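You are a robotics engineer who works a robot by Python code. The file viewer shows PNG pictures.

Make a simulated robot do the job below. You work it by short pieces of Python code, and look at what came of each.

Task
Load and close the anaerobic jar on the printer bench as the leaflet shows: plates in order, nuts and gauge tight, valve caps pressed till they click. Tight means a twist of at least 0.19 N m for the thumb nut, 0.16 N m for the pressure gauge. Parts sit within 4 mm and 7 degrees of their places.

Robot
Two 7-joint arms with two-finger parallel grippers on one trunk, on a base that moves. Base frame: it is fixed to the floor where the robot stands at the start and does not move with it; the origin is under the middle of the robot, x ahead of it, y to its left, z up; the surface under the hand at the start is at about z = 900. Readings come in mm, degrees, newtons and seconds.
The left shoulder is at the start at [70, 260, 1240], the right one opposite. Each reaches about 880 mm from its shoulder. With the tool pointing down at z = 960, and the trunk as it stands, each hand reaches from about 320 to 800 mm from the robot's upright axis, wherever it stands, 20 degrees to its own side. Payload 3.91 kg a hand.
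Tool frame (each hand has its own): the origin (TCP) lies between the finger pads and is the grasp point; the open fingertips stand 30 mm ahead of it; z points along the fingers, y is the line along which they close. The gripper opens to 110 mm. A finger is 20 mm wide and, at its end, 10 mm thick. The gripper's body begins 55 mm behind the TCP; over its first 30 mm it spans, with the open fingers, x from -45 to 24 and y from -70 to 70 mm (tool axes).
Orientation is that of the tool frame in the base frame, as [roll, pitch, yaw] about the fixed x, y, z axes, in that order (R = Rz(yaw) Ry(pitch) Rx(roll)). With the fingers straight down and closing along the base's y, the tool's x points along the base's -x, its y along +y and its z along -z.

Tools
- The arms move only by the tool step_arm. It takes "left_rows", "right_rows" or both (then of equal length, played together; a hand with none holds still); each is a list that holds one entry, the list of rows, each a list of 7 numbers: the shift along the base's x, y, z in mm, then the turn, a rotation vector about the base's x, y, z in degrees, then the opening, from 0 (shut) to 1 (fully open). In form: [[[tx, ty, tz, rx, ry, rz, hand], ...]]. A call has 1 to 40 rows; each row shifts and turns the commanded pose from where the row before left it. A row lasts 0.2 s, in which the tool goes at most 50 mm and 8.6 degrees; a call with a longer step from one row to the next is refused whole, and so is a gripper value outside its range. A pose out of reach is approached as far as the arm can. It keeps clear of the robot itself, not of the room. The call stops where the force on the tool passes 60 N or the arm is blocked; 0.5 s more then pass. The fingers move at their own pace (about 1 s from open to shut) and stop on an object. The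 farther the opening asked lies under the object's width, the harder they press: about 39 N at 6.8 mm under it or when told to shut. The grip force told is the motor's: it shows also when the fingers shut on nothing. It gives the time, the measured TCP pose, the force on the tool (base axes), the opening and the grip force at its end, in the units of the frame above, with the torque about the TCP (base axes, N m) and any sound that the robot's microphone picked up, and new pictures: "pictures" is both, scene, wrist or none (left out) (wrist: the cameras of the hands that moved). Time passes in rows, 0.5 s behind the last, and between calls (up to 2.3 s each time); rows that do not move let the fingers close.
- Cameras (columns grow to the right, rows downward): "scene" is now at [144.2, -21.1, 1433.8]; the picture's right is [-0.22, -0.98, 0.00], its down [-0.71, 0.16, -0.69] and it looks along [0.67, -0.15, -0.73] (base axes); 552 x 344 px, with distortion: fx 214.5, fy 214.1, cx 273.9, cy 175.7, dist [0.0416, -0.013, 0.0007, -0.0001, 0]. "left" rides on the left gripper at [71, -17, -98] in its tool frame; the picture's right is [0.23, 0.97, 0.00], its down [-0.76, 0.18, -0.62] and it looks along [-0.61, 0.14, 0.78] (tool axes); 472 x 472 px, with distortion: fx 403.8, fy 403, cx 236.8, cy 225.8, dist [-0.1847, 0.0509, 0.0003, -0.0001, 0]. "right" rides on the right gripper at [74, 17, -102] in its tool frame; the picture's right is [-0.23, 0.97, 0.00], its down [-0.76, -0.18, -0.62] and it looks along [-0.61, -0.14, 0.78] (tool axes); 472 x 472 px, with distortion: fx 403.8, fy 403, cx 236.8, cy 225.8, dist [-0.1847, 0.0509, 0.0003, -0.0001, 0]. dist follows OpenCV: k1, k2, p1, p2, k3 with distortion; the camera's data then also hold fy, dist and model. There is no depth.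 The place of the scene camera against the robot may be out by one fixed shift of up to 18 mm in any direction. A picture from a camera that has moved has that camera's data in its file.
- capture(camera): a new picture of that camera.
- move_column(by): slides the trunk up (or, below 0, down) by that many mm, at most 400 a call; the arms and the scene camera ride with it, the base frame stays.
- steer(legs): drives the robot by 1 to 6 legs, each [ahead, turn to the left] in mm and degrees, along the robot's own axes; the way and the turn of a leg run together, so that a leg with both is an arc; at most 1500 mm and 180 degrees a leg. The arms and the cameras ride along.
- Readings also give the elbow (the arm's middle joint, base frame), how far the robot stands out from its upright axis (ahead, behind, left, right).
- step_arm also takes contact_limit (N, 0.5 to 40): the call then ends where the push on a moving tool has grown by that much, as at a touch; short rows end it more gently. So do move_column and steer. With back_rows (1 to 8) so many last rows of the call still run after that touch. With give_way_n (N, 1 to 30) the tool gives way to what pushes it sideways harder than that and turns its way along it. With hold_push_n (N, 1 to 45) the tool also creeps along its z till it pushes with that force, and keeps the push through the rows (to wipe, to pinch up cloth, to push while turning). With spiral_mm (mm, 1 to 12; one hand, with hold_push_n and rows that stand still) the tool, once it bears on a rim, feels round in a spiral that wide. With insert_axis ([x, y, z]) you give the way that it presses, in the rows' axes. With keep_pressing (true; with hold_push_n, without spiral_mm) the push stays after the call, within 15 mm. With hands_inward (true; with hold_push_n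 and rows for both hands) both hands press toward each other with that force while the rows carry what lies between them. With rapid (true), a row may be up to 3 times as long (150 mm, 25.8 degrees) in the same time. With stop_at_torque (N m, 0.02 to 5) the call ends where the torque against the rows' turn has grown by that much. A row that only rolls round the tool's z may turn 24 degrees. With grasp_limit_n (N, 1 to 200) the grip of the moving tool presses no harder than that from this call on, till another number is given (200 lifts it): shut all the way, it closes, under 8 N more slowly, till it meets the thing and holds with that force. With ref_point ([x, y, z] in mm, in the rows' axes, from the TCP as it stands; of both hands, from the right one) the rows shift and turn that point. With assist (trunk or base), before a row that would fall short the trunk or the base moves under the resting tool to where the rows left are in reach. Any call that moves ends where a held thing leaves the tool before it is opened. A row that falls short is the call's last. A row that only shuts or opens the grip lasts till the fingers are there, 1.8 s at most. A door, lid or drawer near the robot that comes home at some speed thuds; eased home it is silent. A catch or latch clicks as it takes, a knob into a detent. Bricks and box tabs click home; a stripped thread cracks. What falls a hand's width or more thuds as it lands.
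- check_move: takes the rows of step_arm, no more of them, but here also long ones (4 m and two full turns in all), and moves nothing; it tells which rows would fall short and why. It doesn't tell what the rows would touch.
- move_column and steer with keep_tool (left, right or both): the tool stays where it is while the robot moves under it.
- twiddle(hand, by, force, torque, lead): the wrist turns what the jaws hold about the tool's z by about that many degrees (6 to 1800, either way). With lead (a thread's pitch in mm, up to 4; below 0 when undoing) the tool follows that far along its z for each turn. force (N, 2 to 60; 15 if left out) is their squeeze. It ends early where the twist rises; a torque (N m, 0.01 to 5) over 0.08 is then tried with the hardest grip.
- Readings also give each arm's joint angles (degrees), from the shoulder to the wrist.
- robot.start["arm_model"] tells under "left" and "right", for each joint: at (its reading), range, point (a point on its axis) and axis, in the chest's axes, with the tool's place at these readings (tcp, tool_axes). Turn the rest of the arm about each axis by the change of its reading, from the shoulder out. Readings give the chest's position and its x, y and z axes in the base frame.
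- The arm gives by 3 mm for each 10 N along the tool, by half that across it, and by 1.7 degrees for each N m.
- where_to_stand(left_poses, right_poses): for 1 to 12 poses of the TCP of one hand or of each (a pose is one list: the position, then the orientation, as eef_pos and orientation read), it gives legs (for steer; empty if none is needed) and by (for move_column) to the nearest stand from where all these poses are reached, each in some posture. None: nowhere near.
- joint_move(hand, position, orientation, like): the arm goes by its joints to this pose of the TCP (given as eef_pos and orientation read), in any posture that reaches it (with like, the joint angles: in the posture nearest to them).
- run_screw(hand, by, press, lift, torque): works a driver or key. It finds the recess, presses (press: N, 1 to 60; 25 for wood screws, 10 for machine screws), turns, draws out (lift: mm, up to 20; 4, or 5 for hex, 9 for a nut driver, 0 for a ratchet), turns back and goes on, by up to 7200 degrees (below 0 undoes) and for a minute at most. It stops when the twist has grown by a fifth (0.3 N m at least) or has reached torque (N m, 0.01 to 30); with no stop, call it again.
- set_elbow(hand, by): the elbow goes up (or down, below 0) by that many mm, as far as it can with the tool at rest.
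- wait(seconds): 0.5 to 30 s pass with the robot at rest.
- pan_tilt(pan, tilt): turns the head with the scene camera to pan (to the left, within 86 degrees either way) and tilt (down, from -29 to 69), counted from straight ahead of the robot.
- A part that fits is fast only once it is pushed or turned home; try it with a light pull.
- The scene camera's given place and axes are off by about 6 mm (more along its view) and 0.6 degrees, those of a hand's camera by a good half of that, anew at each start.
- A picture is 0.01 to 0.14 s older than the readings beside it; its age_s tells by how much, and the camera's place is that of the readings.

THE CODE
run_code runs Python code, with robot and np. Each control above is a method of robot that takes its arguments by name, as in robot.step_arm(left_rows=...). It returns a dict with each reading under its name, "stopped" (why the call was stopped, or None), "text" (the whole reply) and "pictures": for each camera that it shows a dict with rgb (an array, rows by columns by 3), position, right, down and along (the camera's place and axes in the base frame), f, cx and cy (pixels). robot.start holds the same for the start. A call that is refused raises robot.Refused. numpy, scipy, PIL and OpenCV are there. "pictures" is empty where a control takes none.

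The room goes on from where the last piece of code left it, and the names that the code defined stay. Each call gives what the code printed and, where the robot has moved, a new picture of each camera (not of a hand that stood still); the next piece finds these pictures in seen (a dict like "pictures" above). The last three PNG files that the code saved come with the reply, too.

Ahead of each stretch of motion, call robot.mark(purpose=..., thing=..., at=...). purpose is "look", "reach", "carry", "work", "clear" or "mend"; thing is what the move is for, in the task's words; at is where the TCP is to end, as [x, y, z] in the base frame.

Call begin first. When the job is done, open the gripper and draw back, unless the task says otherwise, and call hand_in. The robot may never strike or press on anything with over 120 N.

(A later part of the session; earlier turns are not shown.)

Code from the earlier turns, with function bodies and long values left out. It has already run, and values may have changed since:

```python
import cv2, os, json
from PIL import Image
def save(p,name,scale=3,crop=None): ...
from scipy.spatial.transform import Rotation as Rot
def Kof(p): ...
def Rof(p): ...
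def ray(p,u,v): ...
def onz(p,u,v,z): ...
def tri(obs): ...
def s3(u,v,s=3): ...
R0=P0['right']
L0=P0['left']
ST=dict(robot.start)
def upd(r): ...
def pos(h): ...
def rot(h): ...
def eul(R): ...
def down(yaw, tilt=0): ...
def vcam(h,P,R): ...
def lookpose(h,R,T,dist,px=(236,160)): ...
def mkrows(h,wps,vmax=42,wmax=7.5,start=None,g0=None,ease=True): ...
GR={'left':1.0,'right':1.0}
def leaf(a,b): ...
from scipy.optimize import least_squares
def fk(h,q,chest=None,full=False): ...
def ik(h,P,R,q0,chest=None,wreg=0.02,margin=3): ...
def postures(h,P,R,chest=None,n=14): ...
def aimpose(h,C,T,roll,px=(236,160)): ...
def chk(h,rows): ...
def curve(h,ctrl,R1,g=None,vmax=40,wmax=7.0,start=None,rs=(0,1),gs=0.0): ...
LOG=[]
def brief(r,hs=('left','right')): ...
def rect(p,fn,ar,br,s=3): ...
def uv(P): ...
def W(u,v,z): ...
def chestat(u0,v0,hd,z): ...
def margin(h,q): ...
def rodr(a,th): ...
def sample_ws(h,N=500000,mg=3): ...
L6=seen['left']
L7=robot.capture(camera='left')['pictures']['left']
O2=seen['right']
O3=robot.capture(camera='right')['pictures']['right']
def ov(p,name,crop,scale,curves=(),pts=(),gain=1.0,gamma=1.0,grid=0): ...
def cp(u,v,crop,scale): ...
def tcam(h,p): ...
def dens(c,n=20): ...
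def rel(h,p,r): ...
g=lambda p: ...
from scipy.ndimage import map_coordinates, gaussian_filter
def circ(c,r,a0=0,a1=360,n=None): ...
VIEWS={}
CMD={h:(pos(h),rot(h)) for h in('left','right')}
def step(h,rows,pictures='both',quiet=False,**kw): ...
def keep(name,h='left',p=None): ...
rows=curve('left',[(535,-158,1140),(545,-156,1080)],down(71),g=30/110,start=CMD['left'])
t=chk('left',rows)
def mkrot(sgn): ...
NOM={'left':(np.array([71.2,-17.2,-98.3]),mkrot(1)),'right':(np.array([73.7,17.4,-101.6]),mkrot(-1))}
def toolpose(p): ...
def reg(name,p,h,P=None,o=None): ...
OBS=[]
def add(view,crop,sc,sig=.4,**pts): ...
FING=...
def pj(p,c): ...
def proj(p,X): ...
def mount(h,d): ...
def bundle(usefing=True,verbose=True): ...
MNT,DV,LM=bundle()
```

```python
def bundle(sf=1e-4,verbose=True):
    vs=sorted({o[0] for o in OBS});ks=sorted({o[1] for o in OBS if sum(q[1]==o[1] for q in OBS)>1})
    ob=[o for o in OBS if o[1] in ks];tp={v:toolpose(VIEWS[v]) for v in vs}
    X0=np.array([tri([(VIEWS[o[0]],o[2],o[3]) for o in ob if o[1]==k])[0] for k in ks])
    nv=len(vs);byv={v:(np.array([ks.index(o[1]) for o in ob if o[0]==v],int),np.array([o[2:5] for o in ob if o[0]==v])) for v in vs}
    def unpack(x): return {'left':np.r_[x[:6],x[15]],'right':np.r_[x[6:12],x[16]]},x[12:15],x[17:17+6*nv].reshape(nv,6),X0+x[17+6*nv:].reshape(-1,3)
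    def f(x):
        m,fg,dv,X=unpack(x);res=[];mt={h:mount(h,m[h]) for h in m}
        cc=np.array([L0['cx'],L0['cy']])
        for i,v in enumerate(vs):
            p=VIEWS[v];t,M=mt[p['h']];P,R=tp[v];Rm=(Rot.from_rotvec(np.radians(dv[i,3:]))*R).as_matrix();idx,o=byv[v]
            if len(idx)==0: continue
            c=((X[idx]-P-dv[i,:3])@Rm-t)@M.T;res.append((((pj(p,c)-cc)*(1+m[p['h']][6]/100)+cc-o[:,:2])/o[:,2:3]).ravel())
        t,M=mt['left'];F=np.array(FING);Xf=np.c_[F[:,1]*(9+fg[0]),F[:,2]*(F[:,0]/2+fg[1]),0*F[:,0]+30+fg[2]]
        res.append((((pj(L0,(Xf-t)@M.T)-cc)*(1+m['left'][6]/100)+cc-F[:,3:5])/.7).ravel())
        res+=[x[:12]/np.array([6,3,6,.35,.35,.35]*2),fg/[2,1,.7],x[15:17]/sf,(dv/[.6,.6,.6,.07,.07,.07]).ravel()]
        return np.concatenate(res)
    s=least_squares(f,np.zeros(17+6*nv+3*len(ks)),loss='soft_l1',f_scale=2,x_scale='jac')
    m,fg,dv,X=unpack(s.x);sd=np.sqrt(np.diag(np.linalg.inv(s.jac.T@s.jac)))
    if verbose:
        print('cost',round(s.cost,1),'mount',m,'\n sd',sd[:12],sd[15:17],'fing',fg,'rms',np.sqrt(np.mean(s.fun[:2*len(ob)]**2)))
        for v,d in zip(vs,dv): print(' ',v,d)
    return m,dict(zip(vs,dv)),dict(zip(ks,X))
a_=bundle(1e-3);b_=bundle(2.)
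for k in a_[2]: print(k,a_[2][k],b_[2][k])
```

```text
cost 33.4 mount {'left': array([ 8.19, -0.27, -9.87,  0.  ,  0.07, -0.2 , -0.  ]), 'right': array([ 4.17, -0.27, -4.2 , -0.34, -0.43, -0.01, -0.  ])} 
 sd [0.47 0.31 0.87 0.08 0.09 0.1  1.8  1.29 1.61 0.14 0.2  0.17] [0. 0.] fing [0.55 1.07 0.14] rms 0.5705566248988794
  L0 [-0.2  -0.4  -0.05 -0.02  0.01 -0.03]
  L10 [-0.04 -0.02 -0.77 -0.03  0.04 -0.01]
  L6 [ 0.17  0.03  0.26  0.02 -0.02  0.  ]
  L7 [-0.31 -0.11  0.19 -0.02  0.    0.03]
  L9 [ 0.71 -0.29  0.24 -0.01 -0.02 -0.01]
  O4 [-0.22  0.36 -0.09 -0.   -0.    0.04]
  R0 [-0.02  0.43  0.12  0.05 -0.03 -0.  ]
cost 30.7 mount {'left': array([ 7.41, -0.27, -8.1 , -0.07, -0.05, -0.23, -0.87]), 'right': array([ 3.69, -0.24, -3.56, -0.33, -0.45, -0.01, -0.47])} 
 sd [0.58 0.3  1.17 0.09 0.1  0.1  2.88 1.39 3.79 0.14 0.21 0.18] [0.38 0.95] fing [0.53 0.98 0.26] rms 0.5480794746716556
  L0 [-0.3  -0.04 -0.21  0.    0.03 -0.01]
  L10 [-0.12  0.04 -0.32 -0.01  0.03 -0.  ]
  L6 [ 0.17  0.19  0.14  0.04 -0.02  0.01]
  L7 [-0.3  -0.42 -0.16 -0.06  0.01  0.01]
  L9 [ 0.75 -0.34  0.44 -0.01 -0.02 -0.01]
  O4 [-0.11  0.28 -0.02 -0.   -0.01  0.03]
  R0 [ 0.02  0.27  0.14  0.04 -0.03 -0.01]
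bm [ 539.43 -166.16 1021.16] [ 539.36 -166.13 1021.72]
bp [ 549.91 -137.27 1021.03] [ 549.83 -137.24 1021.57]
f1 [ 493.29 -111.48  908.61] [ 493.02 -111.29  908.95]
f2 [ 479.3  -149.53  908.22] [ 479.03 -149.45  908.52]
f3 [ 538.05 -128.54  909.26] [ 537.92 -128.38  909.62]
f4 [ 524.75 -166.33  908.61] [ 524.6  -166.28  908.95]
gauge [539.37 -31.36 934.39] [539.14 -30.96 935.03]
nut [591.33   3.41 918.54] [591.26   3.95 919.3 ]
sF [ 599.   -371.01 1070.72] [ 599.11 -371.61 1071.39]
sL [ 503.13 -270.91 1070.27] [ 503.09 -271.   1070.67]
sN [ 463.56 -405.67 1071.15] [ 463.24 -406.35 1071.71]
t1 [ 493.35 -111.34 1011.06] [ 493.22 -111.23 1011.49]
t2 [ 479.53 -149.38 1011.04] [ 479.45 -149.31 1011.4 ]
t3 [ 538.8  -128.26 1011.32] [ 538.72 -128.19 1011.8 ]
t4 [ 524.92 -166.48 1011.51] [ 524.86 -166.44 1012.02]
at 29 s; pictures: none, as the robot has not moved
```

```python
MNT,DV,LM=bundle(.7,False);print(MNT)
def cal(p,pose=None):
    d=np.zeros(6)
    if isinstance(p,str): d=DV.get(p,d);p=VIEWS[p]
    P,R=toolpose(p) if pose is None else pose
    if pose is None: P=P+d[:3];R=Rot.from_rotvec(np.radians(d[3:]))*R
    m=MNT[p['h']];t,M=mount(p['h'],m);A=M@R.as_matrix().T
    c=dict(p);c.update(position=P+R.apply(t),right=A[0],down=A[1],along=A[2],f=L0['f']*(1+m[6]/100),fy=L0['fy']*(1+m[6]/100),tcp=(P,R));return c
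def topview(p,name,cxy,half,z,s=5,curves=(),gamma=1.0,gain=1.0,ang=0,grid=10):
    """picture rectified on the plane z; right = axis at azimuth ang, up = 90 deg from it"""
    ex=np.array([np.cos(np.radians(ang)),np.sin(np.radians(ang)),0]);ey=np.array([-ex[1],ex[0],0]);c0=np.array([cxy[0],cxy[1],z])
    n=int(2*half*s);a=(np.arange(n)+.5)/s-half;A,B=np.meshgrid(a,-a);X=c0+A.reshape(-1,1)*ex+B.reshape(-1,1)*ey
    q=proj(p,X).astype(np.float32);im=np.asarray(p['rgb']).astype(np.float32);im=np.clip(255*(np.clip(im*gain,0,255)/255)**gamma,0,255)
    im=np.clip(cv2.remap(im,q[:,0].reshape(n,n),q[:,1].reshape(n,n),cv2.INTER_CUBIC),0,255).astype(np.uint8).copy()
    cols=[(0,255,0),(255,0,255),(0,255,255),(255,255,0),(255,60,60),(80,160,255)]
    for i,c in enumerate(curves):
        c=np.array(c,float);o=np.array(p['position']);c=o+(c-o)*((z-o[2])/(c[:,2]-o[2]))[:,None]
        w=np.c_[((c-c0)@ex+half)*s-.5,(half-(c-c0)@ey)*s-.5];cv2.polylines(im,[np.round(w*16).astype(np.int32)],False,cols[i%6],1,cv2.LINE_AA,4)
    for g_ in range(-int(half//grid)*grid,int(half)+1,grid):
        k=int((g_+half)*s);cv2.line(im,(k,0),(k,7),(255,255,0));cv2.putText(im,str(g_),(k-10,19),0,.35,(255,255,0))
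        k=int((half-g_)*s);cv2.line(im,(0,k),(7,k),(255,255,0));cv2.putText(im,str(g_),(9,k+4),0,.35,(255,255,0))
    if name: Image.fromarray(im).save(name)
    return im
def edges(p,C,w=2.5,pol=0,ch=None,minc=4):
    """subpixel edge points near the 3D curve C; pol>0: brighter on the curve's outer side"""
    im=np.asarray(p['rgb']).astype(np.float32);im=im@np.array(ch if ch is not None else [.33,.34,.33],np.float32)
    q=proj(p,C);tg_=np.gradient(q,axis=0);nr=np.c_[tg_[:,1],-tg_[:,0]];nr/=np.linalg.norm(nr,axis=1)[:,None]
    if np.mean(np.sum(nr*(q-q.mean(0)),1))<0: nr=-nr
    s=np.arange(-w,w+.01,.1);out=[]
    for k in range(len(q)):
        if not(3<q[k,0]<468 and 3<q[k,1]<468): continue
        S=q[k]+s[:,None]*nr[k];tt=np.array([-nr[k,1],nr[k,0]])
        def val(S): return np.mean([map_coordinates(im,[S[:,1]+j*tt[1],S[:,0]+j*tt[0]],order=1) for j in(-1,0,1)],0)
        gr=val(S+.6*nr[k])-val(S-.6*nr[k]);g2=gr*pol if pol else abs(gr);i=np.argmax(g2)
        if g2[i]>minc and 0<i<len(s)-1:
            wv=np.clip(g2-.6*g2[i],0,None)*(abs(s-s[i])<1.2);out.append(q[k]+nr[k]*(wv@s/wv.sum()))
    return np.array(out).reshape(-1,2)
def fitcirc(specs,c,r,fix='',it=3,w=3,verbose=True):
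    """specs: (cam,[(a0,a1),..],pol,ch); fits a level circle; fix: letters of xyzr to hold"""
    x=np.array([*c,r],float);free=[i for i,l in enumerate('xyzr') if l not in fix]
    for k in range(it):
        E=[]
        for sp in specs:
            p=sp[0];pts=np.concatenate([edges(p,circ(x[:3],x[3],*a),w if k==0 else 2,*sp[2:]) for a in sp[1]])
            n=cv2.undistortPointsIter(pts[:,None,:],Kof(p),np.array(p['dist'],float),None,None,(3,50,1e-9))[:,0]
            E.append((p,np.c_[n,np.ones(len(n))]@Rof(p)))
        def f(y):
            xx=x.copy();xx[free]=y;res=[]
            for p,d in E:
                o=np.array(p['position']);X=o+d*((xx[2]-o[2])/d[:,2])[:,None];rad=X[:,:2]-xx[:2];rr=np.linalg.norm(rad,axis=1)
                u_=np.c_[rad/rr[:,None],0*rr];tg_=np.c_[-u_[:,1],u_[:,0],0*rr];nn=np.cross(tg_,d);nn/=np.linalg.norm(nn,axis=1)[:,None]
                res.append((rr-xx[3])*abs(np.sum(nn*u_,1))/np.linalg.norm(X-o,axis=1)*p['f'])
            return np.concatenate(res)
        s=least_squares(f,x[free],loss='cauchy',f_scale=.4);x[free]=s.x
    if verbose: print('circle',x,'n',len(s.fun),'med',round(float(np.median(abs(s.fun))),2))
    return x
c9,c10,c7,c6,o4=cal('L9'),cal('L10'),cal('L7'),cal('L6'),cal('O4')
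stack=np.mean([LM[k] for k in('t1','t2','t3','t4')],0);ax=(LM['t3']+LM['t4']-LM['t1']-LM['t2'])/2;ay=(LM['t1']+LM['t3']-LM['t2']-LM['t4'])/2
print(stack,np.linalg.norm(ax),np.linalg.norm(ay),np.degrees(np.arctan2(ax[1],ax[0])),np.degrees(np.arctan2(ay[1],ay[0])))
RB=fitcirc([(c10,[(-50,60),(90,330-60)],0),(c9,[(85,310)],0),(c7,[(90,320)],0)],[527,-146,908],57,w=5)
RANG=-20.2
ims=[topview(c,None,RB[:2],65,RB[2],5.5,[circ(RB[:3],RB[3])],ang=RANG) for c in(c10,c9,c7,c6)]
Image.fromarray(np.vstack([np.hstack(ims[:2]),np.hstack(ims[2:])])).save('a.png')
```

```text
{'left': array([ 7.56, -0.27, -8.43, -0.06, -0.02, -0.22, -0.7 ]), 'right': array([ 4.27, -0.13, -4.44, -0.34, -0.43, -0.  , -0.17])}
[ 509.09 -138.82 1011.59] 48.537819410693096 40.58556035774321 -20.55175448919042 70.0889429466156
circle [ 526.25 -145.05  908.31   58.22] n 231 med 0.12
at 29 s; pictures: a.png
```

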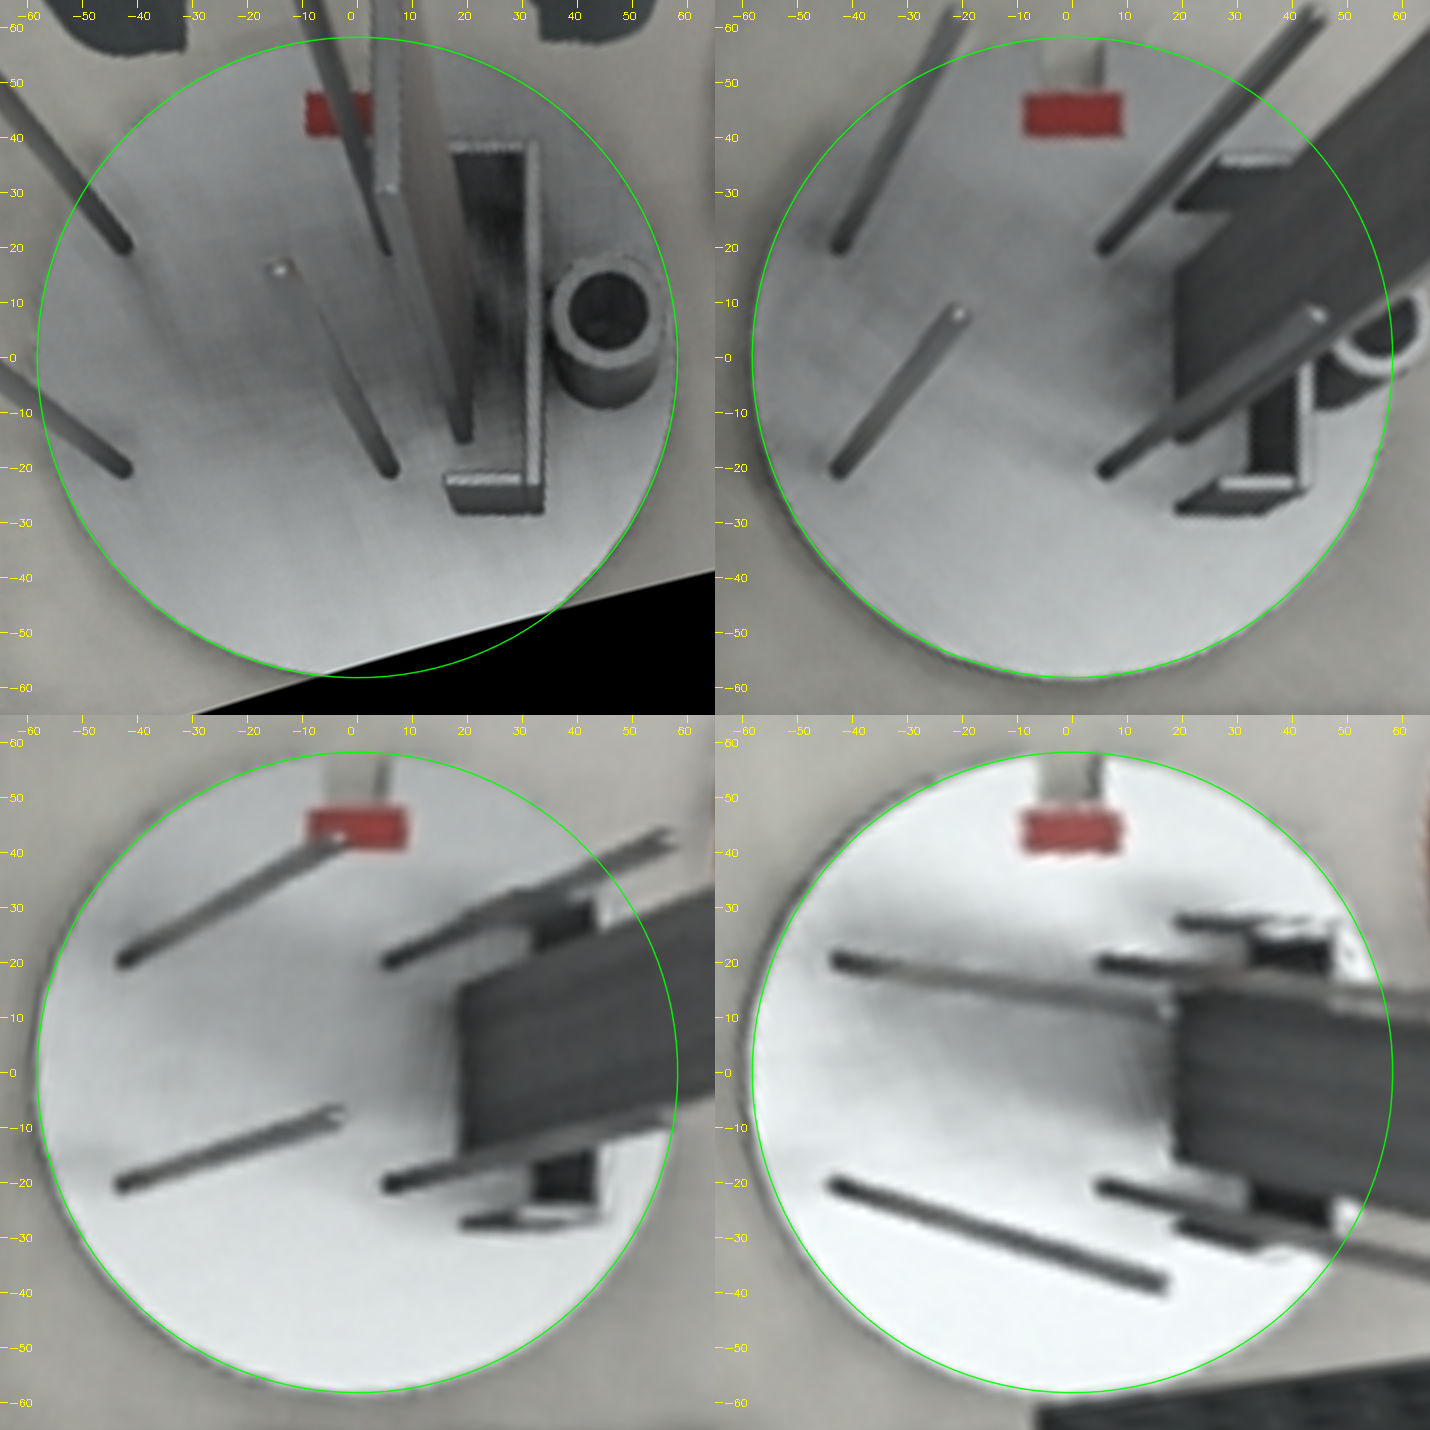

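```python
J=np.mean([LM[k] for k in('sF','sL','sN')],0);print(J,[(round(np.linalg.norm((LM[k]-J)[:2]),1),round(np.degrees(np.arctan2(*(LM[k]-J)[1::-1])),1)) for k in('sF','sL','sN')])
x,y=J[:2]
# the flange's top edge is the silhouette on the side away from each camera
FL=fitcirc([(c7,[(-120,-25),(-5,30)],1),(o4,[(-5,25)],1),(c9,[(20,70)],1)],[x,y,1040],90,w=4)
IN=fitcirc([(c7,[(100,210)],-1),(o4,[(170,205),(235,280)],-1),(c9,[(60,150)],-1)],[x,y,1043],60,w=4)
cur=[circ(FL[:3],FL[3]),circ(IN[:3],IN[3]),circ([x,y,FL[2]],64)]
a=topview(c7,None,J[:2],100,1042,3.8,cur,gamma=.7);b=topview(o4,None,J[:2],100,1042,3.8,cur,gamma=.6)
c=topview(c9,None,J[:2],100,1042,3.8,cur,gamma=.7);d=topview(c7,None,J[:2],100,914,3.8,[circ([x,y,914],60),circ([x,y,914],88)],gamma=1)
Image.fromarray(np.vstack([np.hstack([a,b]),np.hstack([c,d])])).save('a.png')
```

```text
[ 521.81 -349.55 1071.19] [(np.float64(80.3), np.float64(-15.8)), (np.float64(80.8), np.float64(103.4)), (np.float64(81.4), np.float64(-135.9))]
circle [ 521.95 -349.88 1039.95   92.24] n 68 med 0.05
circle [ 521.71 -349.76 1043.47   60.51] n 90 med 0.14
at 29 s; pictures: a.png
```

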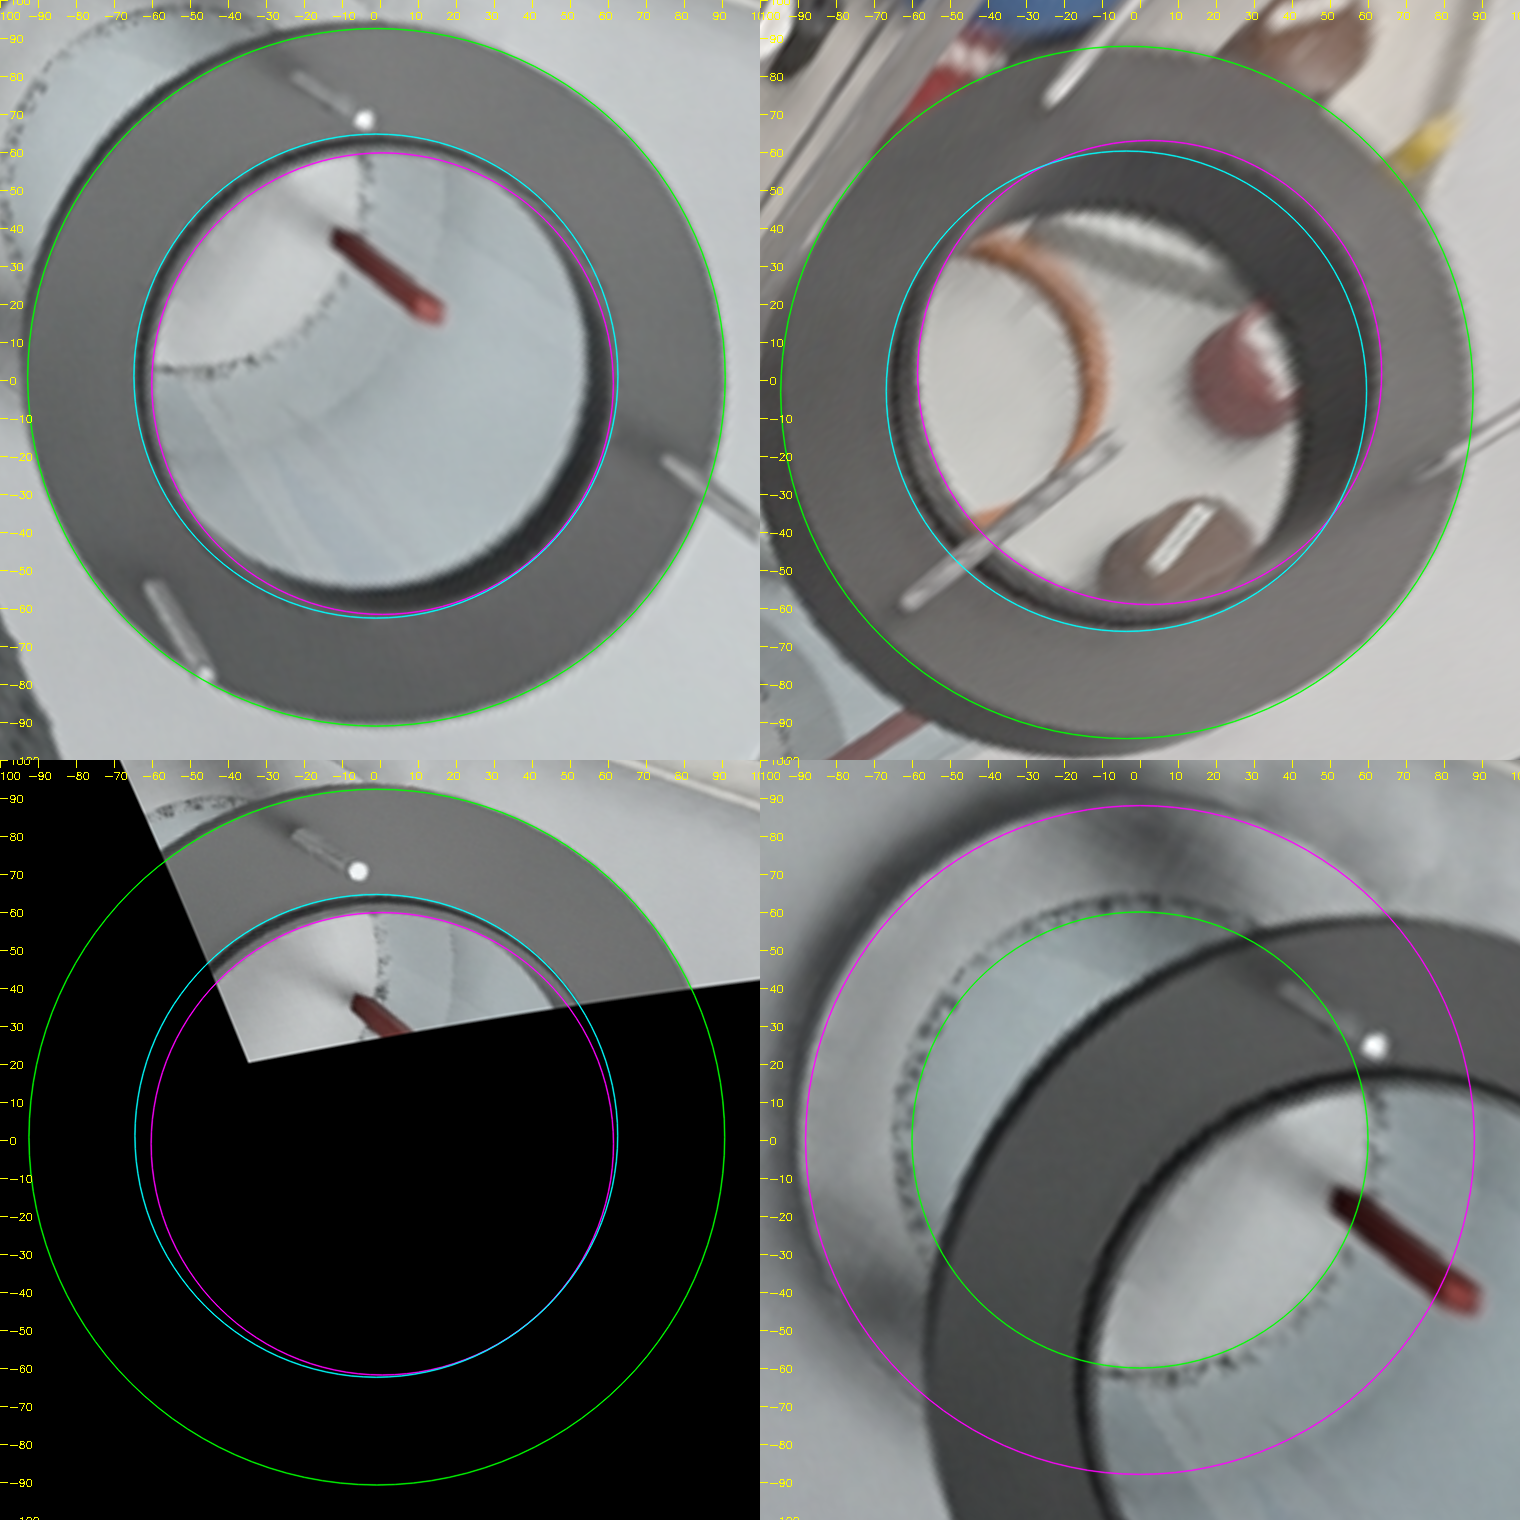

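```python
JC=np.array([521.8,-349.7]);JA=-16.0
def az(a): return np.array([np.cos(np.radians(a)),np.sin(np.radians(a)),0])
def go(ctrl,R=None,g=None,h='left',check=True,vmax=40,wmax=7.0,rs=(0,1),gs=0.0,tail=(),**kw):
    rows=curve(h,ctrl,R,g=g,start=CMD[h],vmax=vmax,wmax=wmax,rs=rs,gs=gs)+[list(map(float,t)) for t in tail]
    if check:
        t=chk(h,rows)
        if 'every row' not in t: raise RuntimeError(t)
    return step(h,rows,**kw)
def still(g,n=1): return [[0,0,0,0,0,0,g]]*n
G=np.array([*RB[:2],1021.5])+19.6*az(RANG);print(G)
robot.mark(purpose='reach',thing='plate rack',at=G.tolist())
r=go([G+[0,0,35],G],down(RANG+90),g=24/110,vmax=20)
L11=keep('L11',p=r['pictures']['left'])
r=step('left',still(0))
L12=keep('L12',p=r['pictures']['left']);O5=keep('O5','right')
save(L12,'a.png',4,(100,0,400,290));save(O5,'b.png',5,(60,0,300,220))
```

```text
[ 544.65 -151.82 1021.5 ]
t=30.7 stopped=None
 left: pos [542.6, -150.6, 1021.7] ori [179.8, -0.1, -109.8] F [0.6, 0.0, 0.3] T [-0.01, 0.0, 0.02] gap 23.9 gf 0.1 q [93.6, 31.9, -118.0, 124.3, -66.2, -11.6, -67.4]
 chest [95.5, -36.7, 1379.4] base [95.4, -36.1, -43.1]
  >> left joints allow a turn about the tool's z of: [100.0, -240.0]
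  cmd [ 544.65 -151.82 1021.5 ] meas-cmd [-2.05  1.22  0.2 ] rot [-0.03  0.22  0.4 ]
t=31.5 stopped=None
 left: pos [542.7, -150.9, 1021.5] ori [179.9, -0.2, -110.1] F [-0.7, -0.3, 1.3] T [-0.05, -0.07, -0.03] gap 3.4 gf 39.6 q [93.5, 31.9, -118.0, 124.3, -66.2, -11.8, -67.7]
 chest [95.4, -36.8, 1379.4] base [95.4, -36.1, -43.1]
  >> left joints allow a turn about the tool's z of: [100.0, -240.0]
  cmd [ 544.65 -151.82 1021.5 ] meas-cmd [-1.95  0.92  0.  ] rot [-0.15  0.16  0.1 ]
at 32 s; pictures: scene, left, a.png, b.png
```

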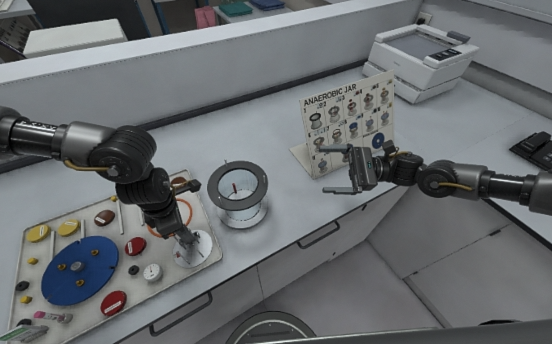

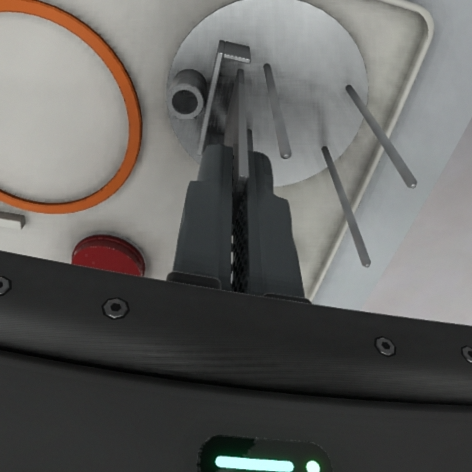

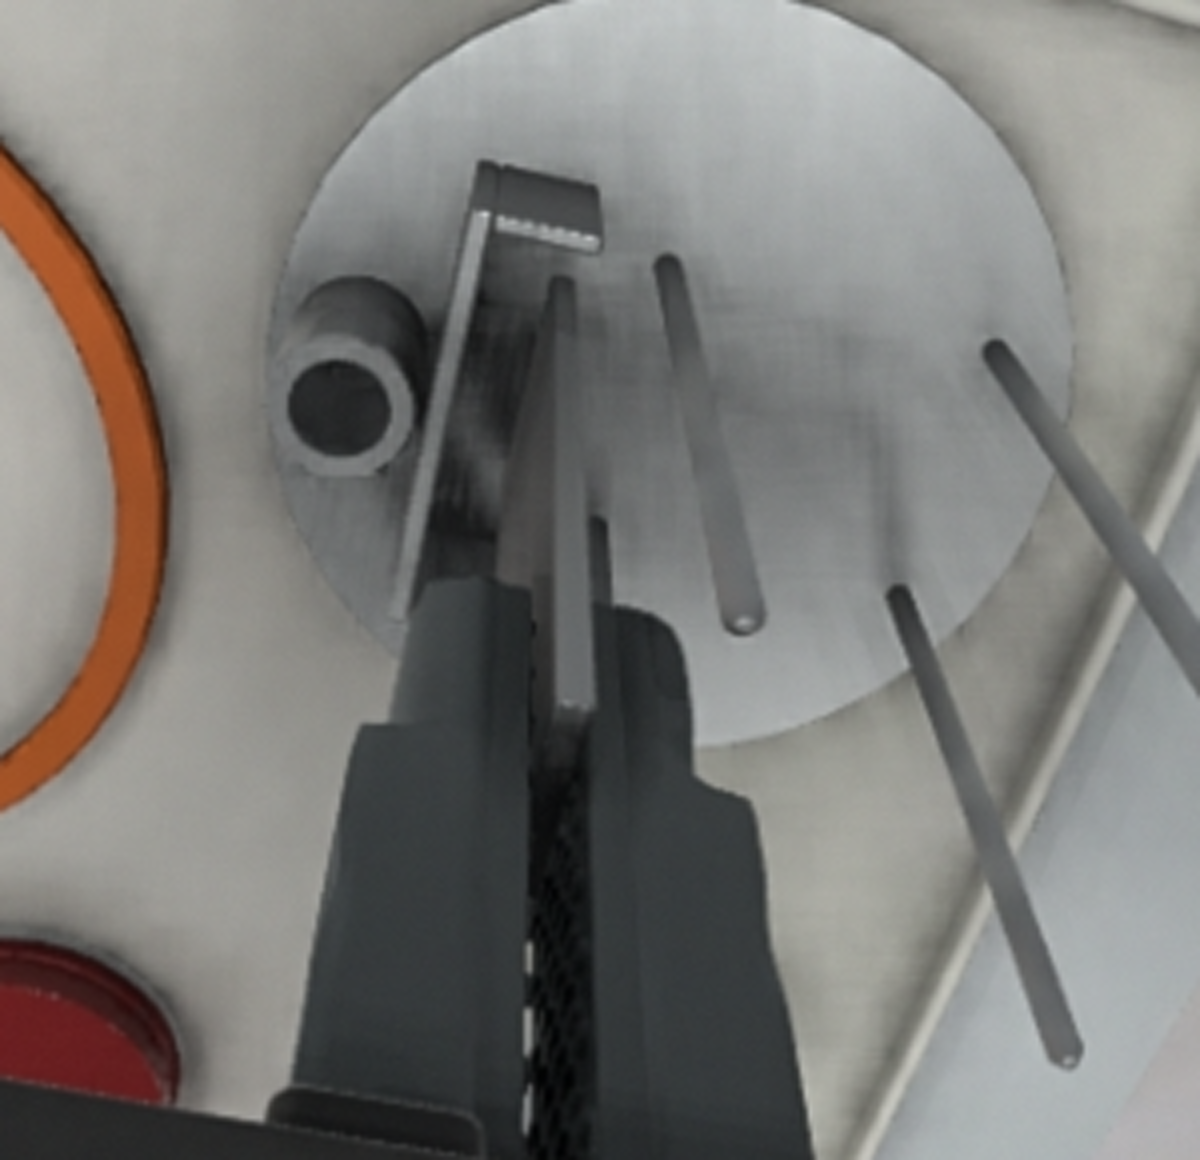

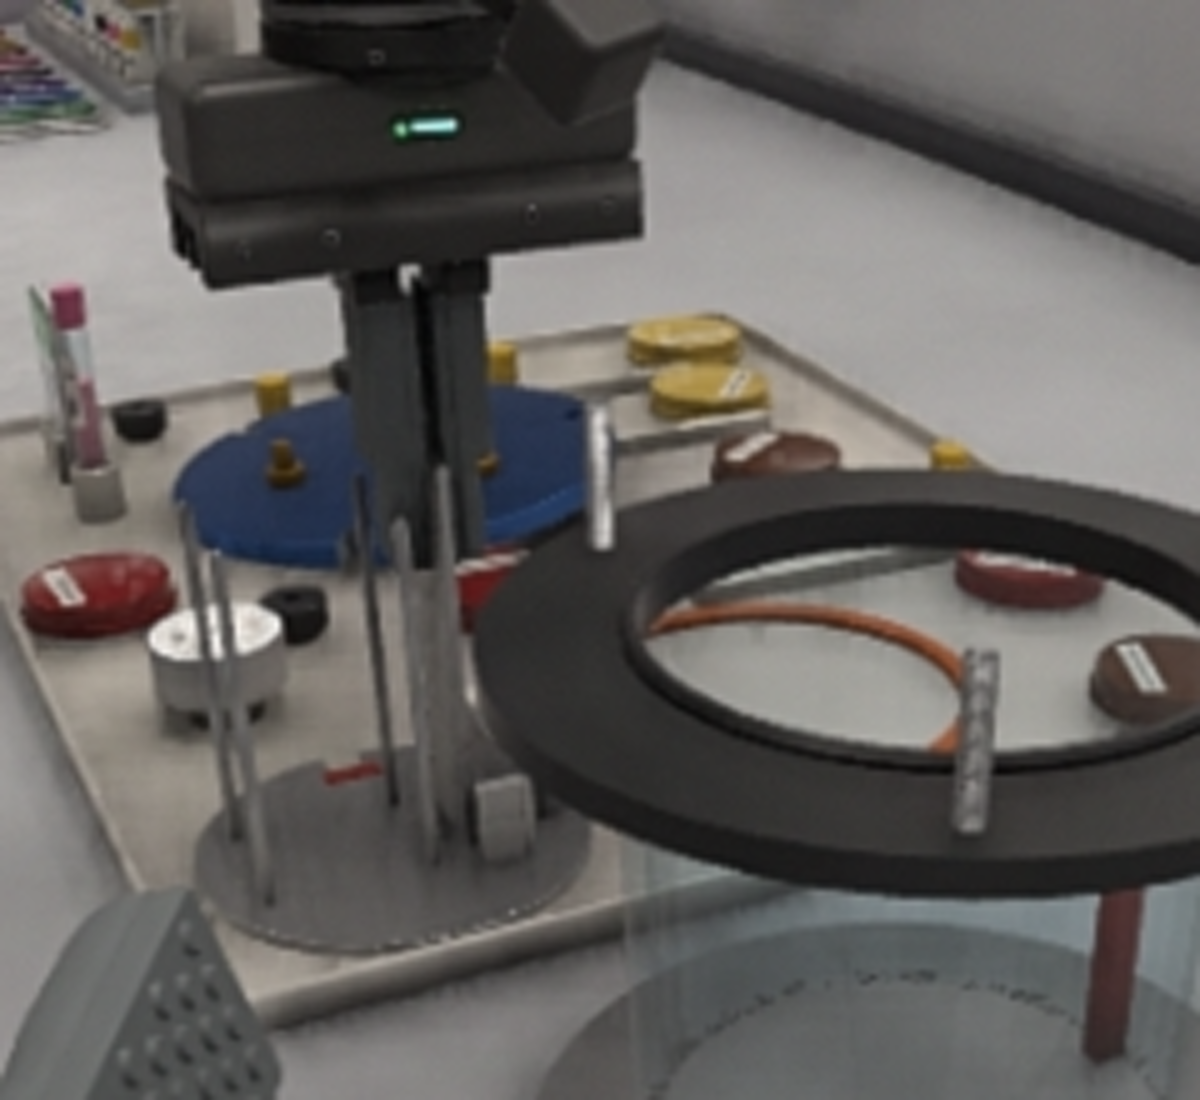

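```python
def path(h,wps,R1=None,g=None,rad=40,vmax=40,wmax=7.0,rs=(0,1),gs=0.0,start=None,slow=None):
    """polyline with rounded corners from the commanded pose; the turn runs over the part rs of the way"""
    p0,R0_=CMD[h] if start is None else start
    Pp=[np.array(p0,float)]+[np.array(w,float) for w in wps];rads=rad if hasattr(rad,'__len__') else [rad]*len(Pp)
    B=[Pp[0]]
    for i in range(1,len(Pp)-1):
        a,b=Pp[i-1]-Pp[i],Pp[i+1]-Pp[i];la,lb=np.linalg.norm(a),np.linalg.norm(b)
        ra=min(rads[i-1],la*(1 if i==1 else .5));rb=min(rads[i-1],lb*(1 if i==len(Pp)-2 else .5))
        A=Pp[i]+a/la*ra;C=Pp[i]+b/lb*rb
        for s in np.linspace(0,1,21): B.append((1-s)**2*A+2*s*(1-s)*Pp[i]+s*s*C)
    B.append(Pp[-1]);B=np.array(B);d=np.r_[0,np.cumsum(np.linalg.norm(np.diff(B,axis=0),axis=1)+1e-9)]
    s=np.linspace(0,1,600);B=np.array([np.interp(s*d[-1],d,B[:,i]) for i in range(3)]).T
    if R1 is None: rv=np.zeros(3)
    elif isinstance(R1,Rot): rv=np.degrees((R1*R0_.inv()).as_rotvec())
    else: rv=np.array(R1,float)
    f=np.clip((s-rs[0])/(rs[1]-rs[0]),0,1)
    v=np.full(599,float(vmax))
    if slow: # (mm at the start, mm at the end, mm per row there)
        v[(s[1:]*d[-1]<slow[0])|((1-s[1:])*d[-1]<slow[1])]=slow[2]
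    dl=np.maximum(np.linalg.norm(np.diff(B,axis=0),axis=1)/v,np.diff(f)*np.linalg.norm(rv)/wmax)+1e-9
    L=np.r_[0,np.cumsum(dl)];N=max(1,int(np.ceil(L[-1]+(1.0 if L[-1]>1.5 else 0))))
    w=np.ones(N)
    if N>2: w[0]=w[-1]=.5
    c=np.r_[0,np.cumsum(w)]/w.sum()*L[-1]
    Pk=np.array([np.interp(c,L,B[:,i]) for i in range(3)]).T;fk_=np.interp(c,L,f);sk=np.interp(c,L,s)
    g1=GR[h] if g is None else g
    return [[float(x) for x in (*(Pk[k+1]-Pk[k]),*(rv*(fk_[k+1]-fk_[k])),g1 if sk[k]>=gs else GR[h])] for k in range(N)]
def mv(wps,R=None,g=None,h='left',rad=40,vmax=40,wmax=7.0,rs=(0,1),gs=0.0,slow=None,head=(),tail=(),dry=False,**kw):
    rows=[list(map(float,t)) for t in head]+path(h,wps,R,g,rad,vmax,wmax,rs,gs,None,slow)+[list(map(float,t)) for t in tail]
    t=chk(h,rows[:40])
    if dry: print(len(rows),t);return rows
    if 'every row' not in t or len(rows)>40: raise RuntimeError(str(len(rows))+' '+t)
    return step(h,rows,**kw)
def sync(p=None,k=.6,h='left'):
    P,R=(pos(h),rot(h)) if p is None else toolpose(p);P0_,R0_=CMD[h]
    CMD[h]=(P0_+k*(P-P0_),Rot.from_rotvec(k*(R*R0_.inv()).as_rotvec())*R0_)
def yawof(R): x=R.apply([-1,0,0]);return np.degrees(np.arctan2(x[1],x[0]))
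print(toolpose(L11)[0],toolpose(L12)[0]);sync(L12,.7)
TJ=np.array([*JC,0])+19.6*az(JA-90)
p0=CMD['left'][0]
robot.mark(purpose='carry',thing='plate rack',at=[TJ[0],TJ[1],1030])
r=mv([[p0[0],p0[1],1208],[TJ[0],TJ[1],1208],[TJ[0],TJ[1],1174]],down(JA),rad=[45,20],vmax=32,rs=(.15,.9),slow=(15,20,12))
L13=keep('L13',p=r['pictures']['left']);O6=keep('O6','right')
save(L13,'a.png',3);save(O6,'b.png',4,(110,0,410,300))
```

```text
[ 542.16 -151.04 1021.69] [ 542.9  -151.81 1022.05]
t=35.8 stopped=None
 left: pos [516.2, -371.0, 1173.0] ori [179.7, -0.1, 164.2] F [0.6, -0.1, -2.0] T [-0.05, 0.01, -0.02] gap 3.3 gf 38.9 q [112.8, 2.5, -117.0, 89.5, -64.4, 23.1, -155.8]
 chest [96.5, -37.7, 1381.9] base [95.4, -36.1, -43.1]
  >> left joints allow a turn about the tool's z of: [20.0, -330.0]
  cmd [ 516.4  -368.54 1174.  ] meas-cmd [-0.2  -2.46 -1.  ] rot [0.32 0.01 0.2 ]
at 36 s; pictures: scene, left, a.png, b.png
```

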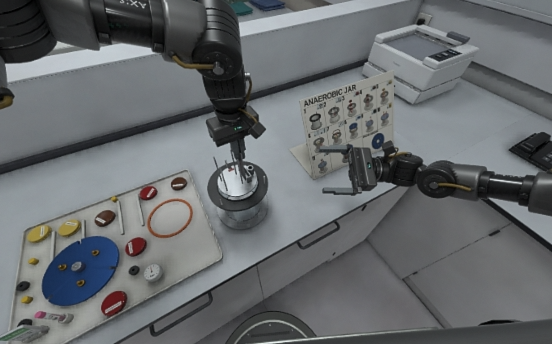

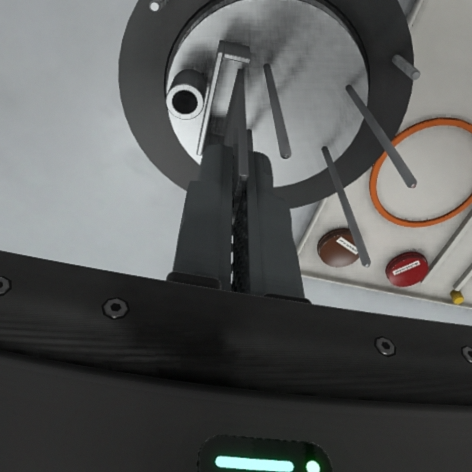

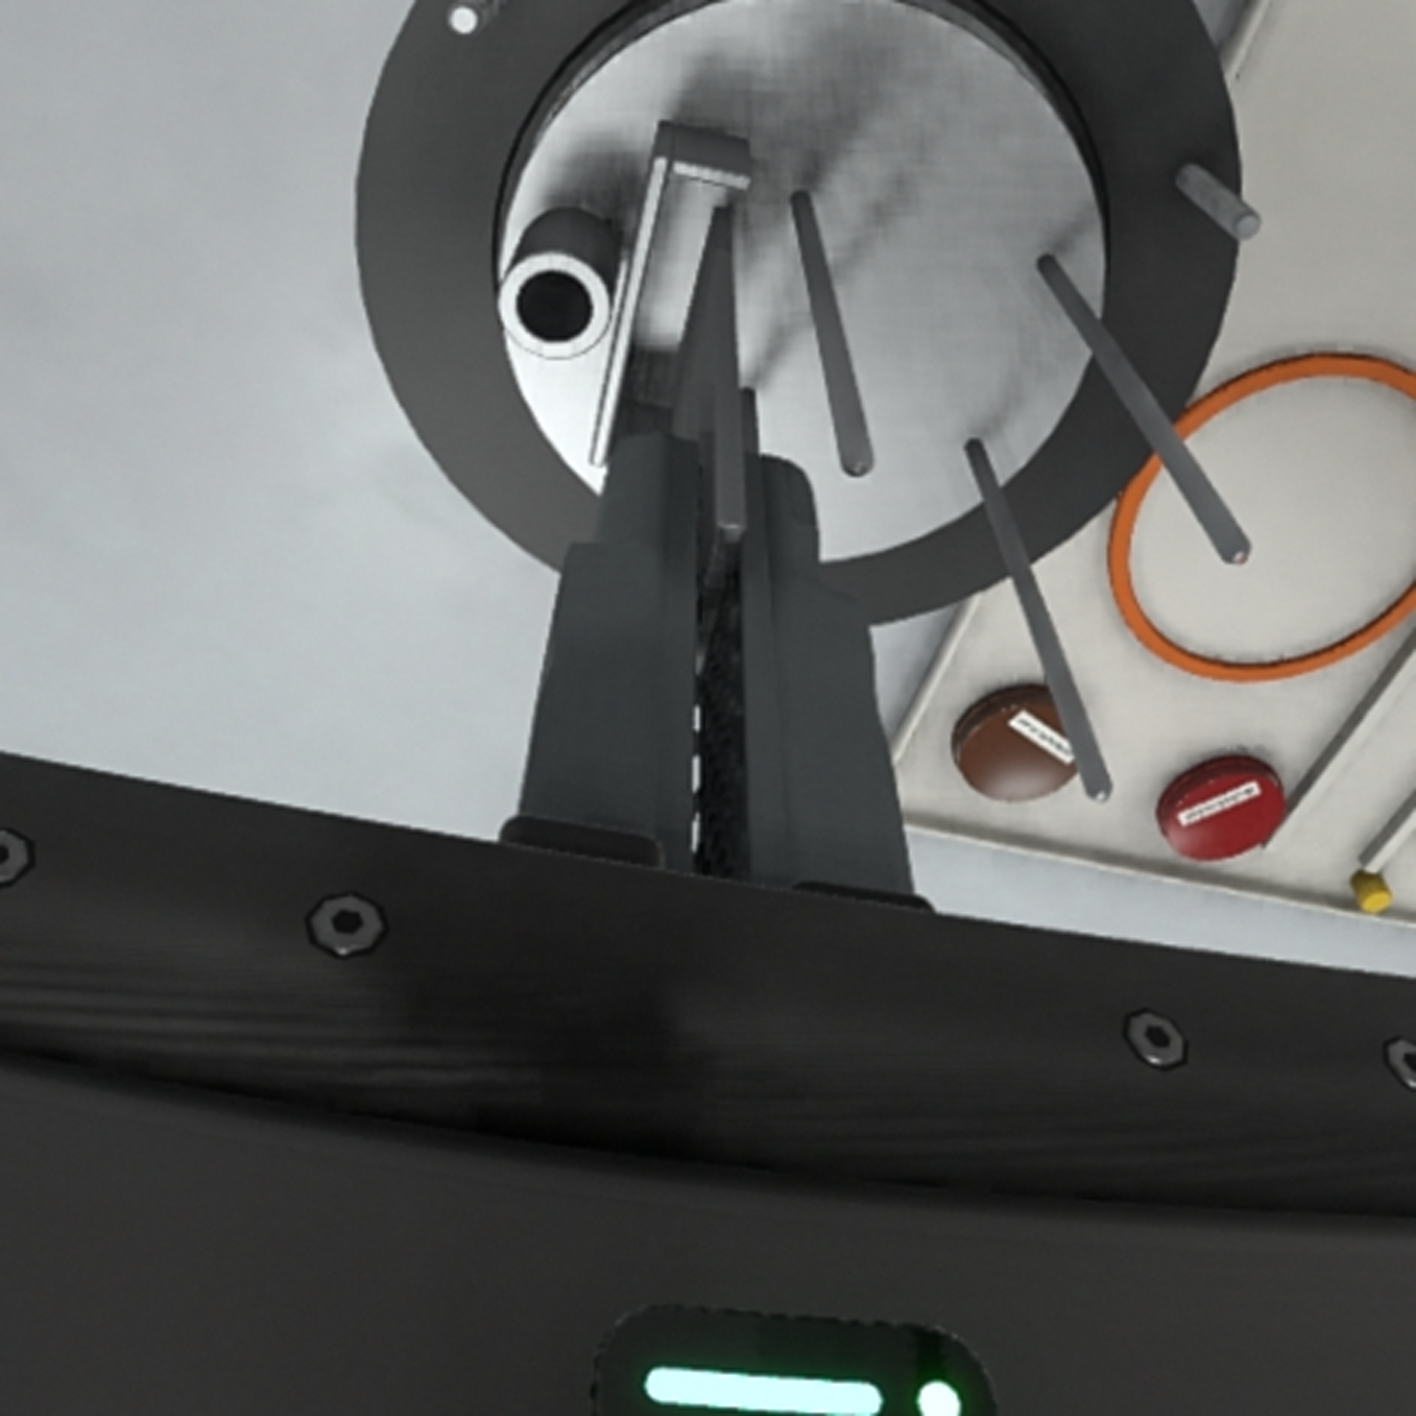

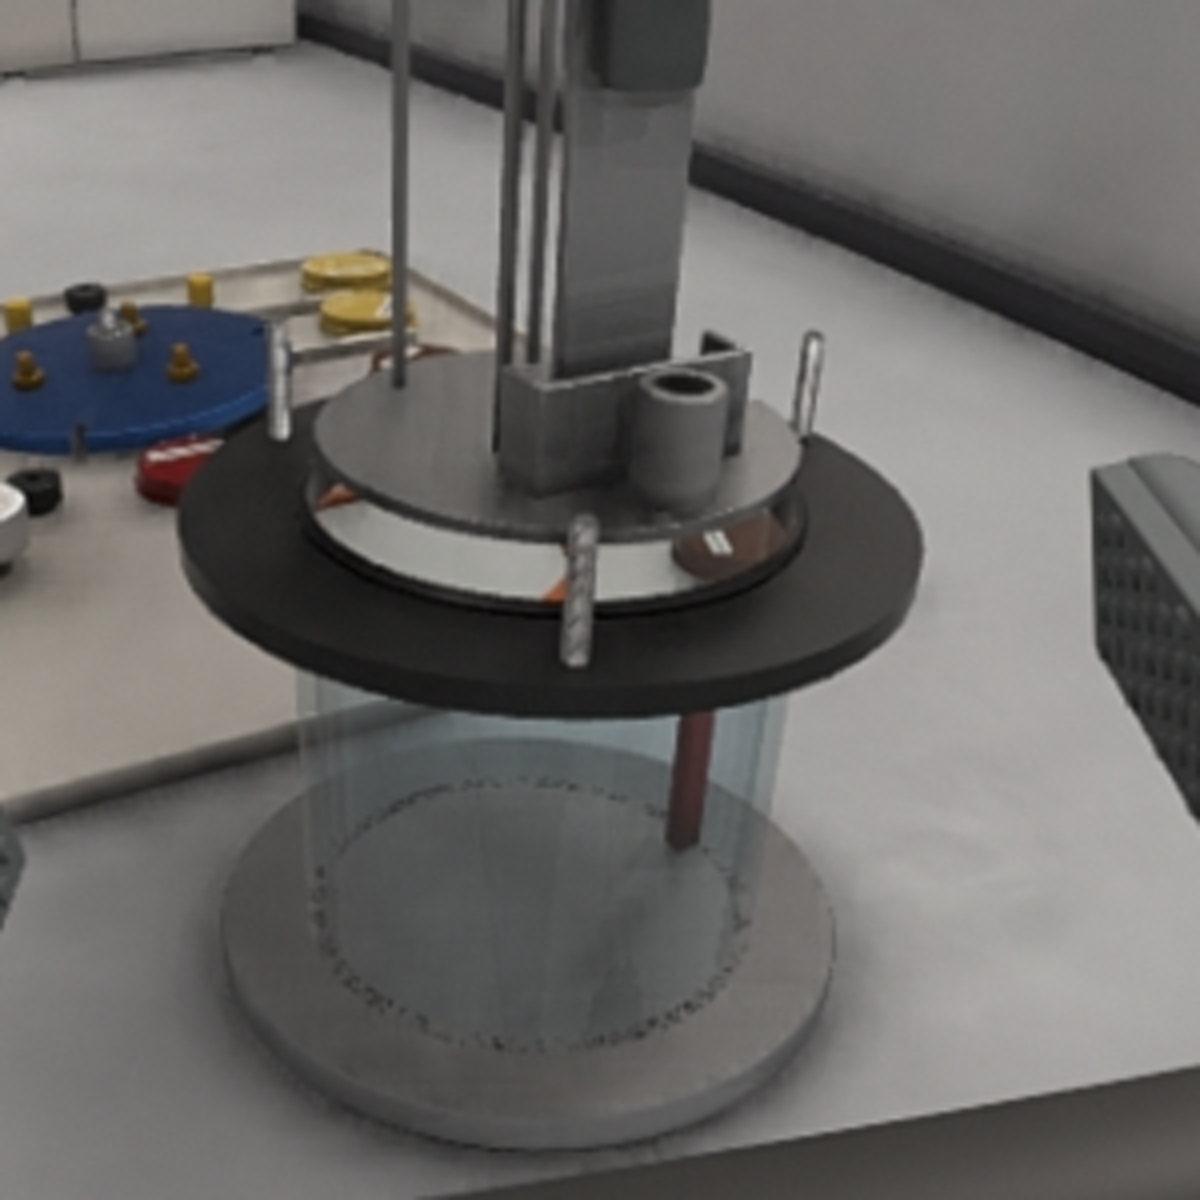

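```python
c=cal('L13');print(c['tcp'][0])
fl=fitcirc([(c,[(-130,-40),(5,20),(45,95),(112,140)],1)],[*JC,1040],92.2,fix='r',w=4)
rb=fitcirc([(c,[(-95,-50),(-5,25),(40,65),(80,100)],-1)],[522,-352,1060],58.2,fix='r',w=4)
rb2=fitcirc([(c,[(-95,-50),(-5,25),(40,65),(80,100)],-1)],[522,-352,1021.7+38.3],58.2,fix='rz',w=4)
tops=[onz(c,*s3(*q),c['tcp'][0][2]-10.2) for q in[(1101,795),(1239,556),(858,467)]]
print(tops,np.degrees(np.arctan2(*(tops[0]-tops[1])[1::-1])),np.degrees(np.arctan2(*(tops[2]-tops[1])[1::-1])))
ss=[onz(c,*s3(*q),1072) for q in[(463,19),(1247,224)]]
print([(np.linalg.norm(s[:2]-fl[:2]),np.degrees(np.arctan2(*(s[:2]-fl[:2])[::-1]))) for s in ss])
o=cal('O6')
fo=fitcirc([(o,[(-12,5),(-50,-25)],1)],[*JC,1040],92.2,fix='ry',w=3)
ov(c,'a.png',(110,0,430,240),4,[circ(fl[:3],fl[3]),circ(rb[:3],rb[3])],gamma=.8)
ov(o,'b.png',(140,60,360,200),6,[circ([*JC,1040],92.2),circ(rb[:3]+[*(JC-fl[:2]),0],rb[3])],gamma=.8)
```

```text
[ 516.58 -370.27 1173.02]
circle [ 522.64 -349.74 1038.5    92.2 ] n 55 med 0.09
circle [ 522.05 -350.89 1058.93   58.2 ] n 38 med 0.06
circle [ 521.23 -350.88 1060.     58.2 ] n 38 med 0.12
[array([ 552.24, -316.64, 1162.82]), array([ 513.34, -305.73, 1162.82]), array([ 500.08, -352.12, 1162.82])] -15.663193921719289 -105.95605044494036
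[(np.float64(81.50009628269744), np.float64(-136.2431079571747)), (np.float64(80.57289484339003), np.float64(104.9437858051843))]
circle [ 520.24 -349.7  1041.44   92.2 ] n 14 med 0.28
at 36 s; pictures: a.png, b.png
```

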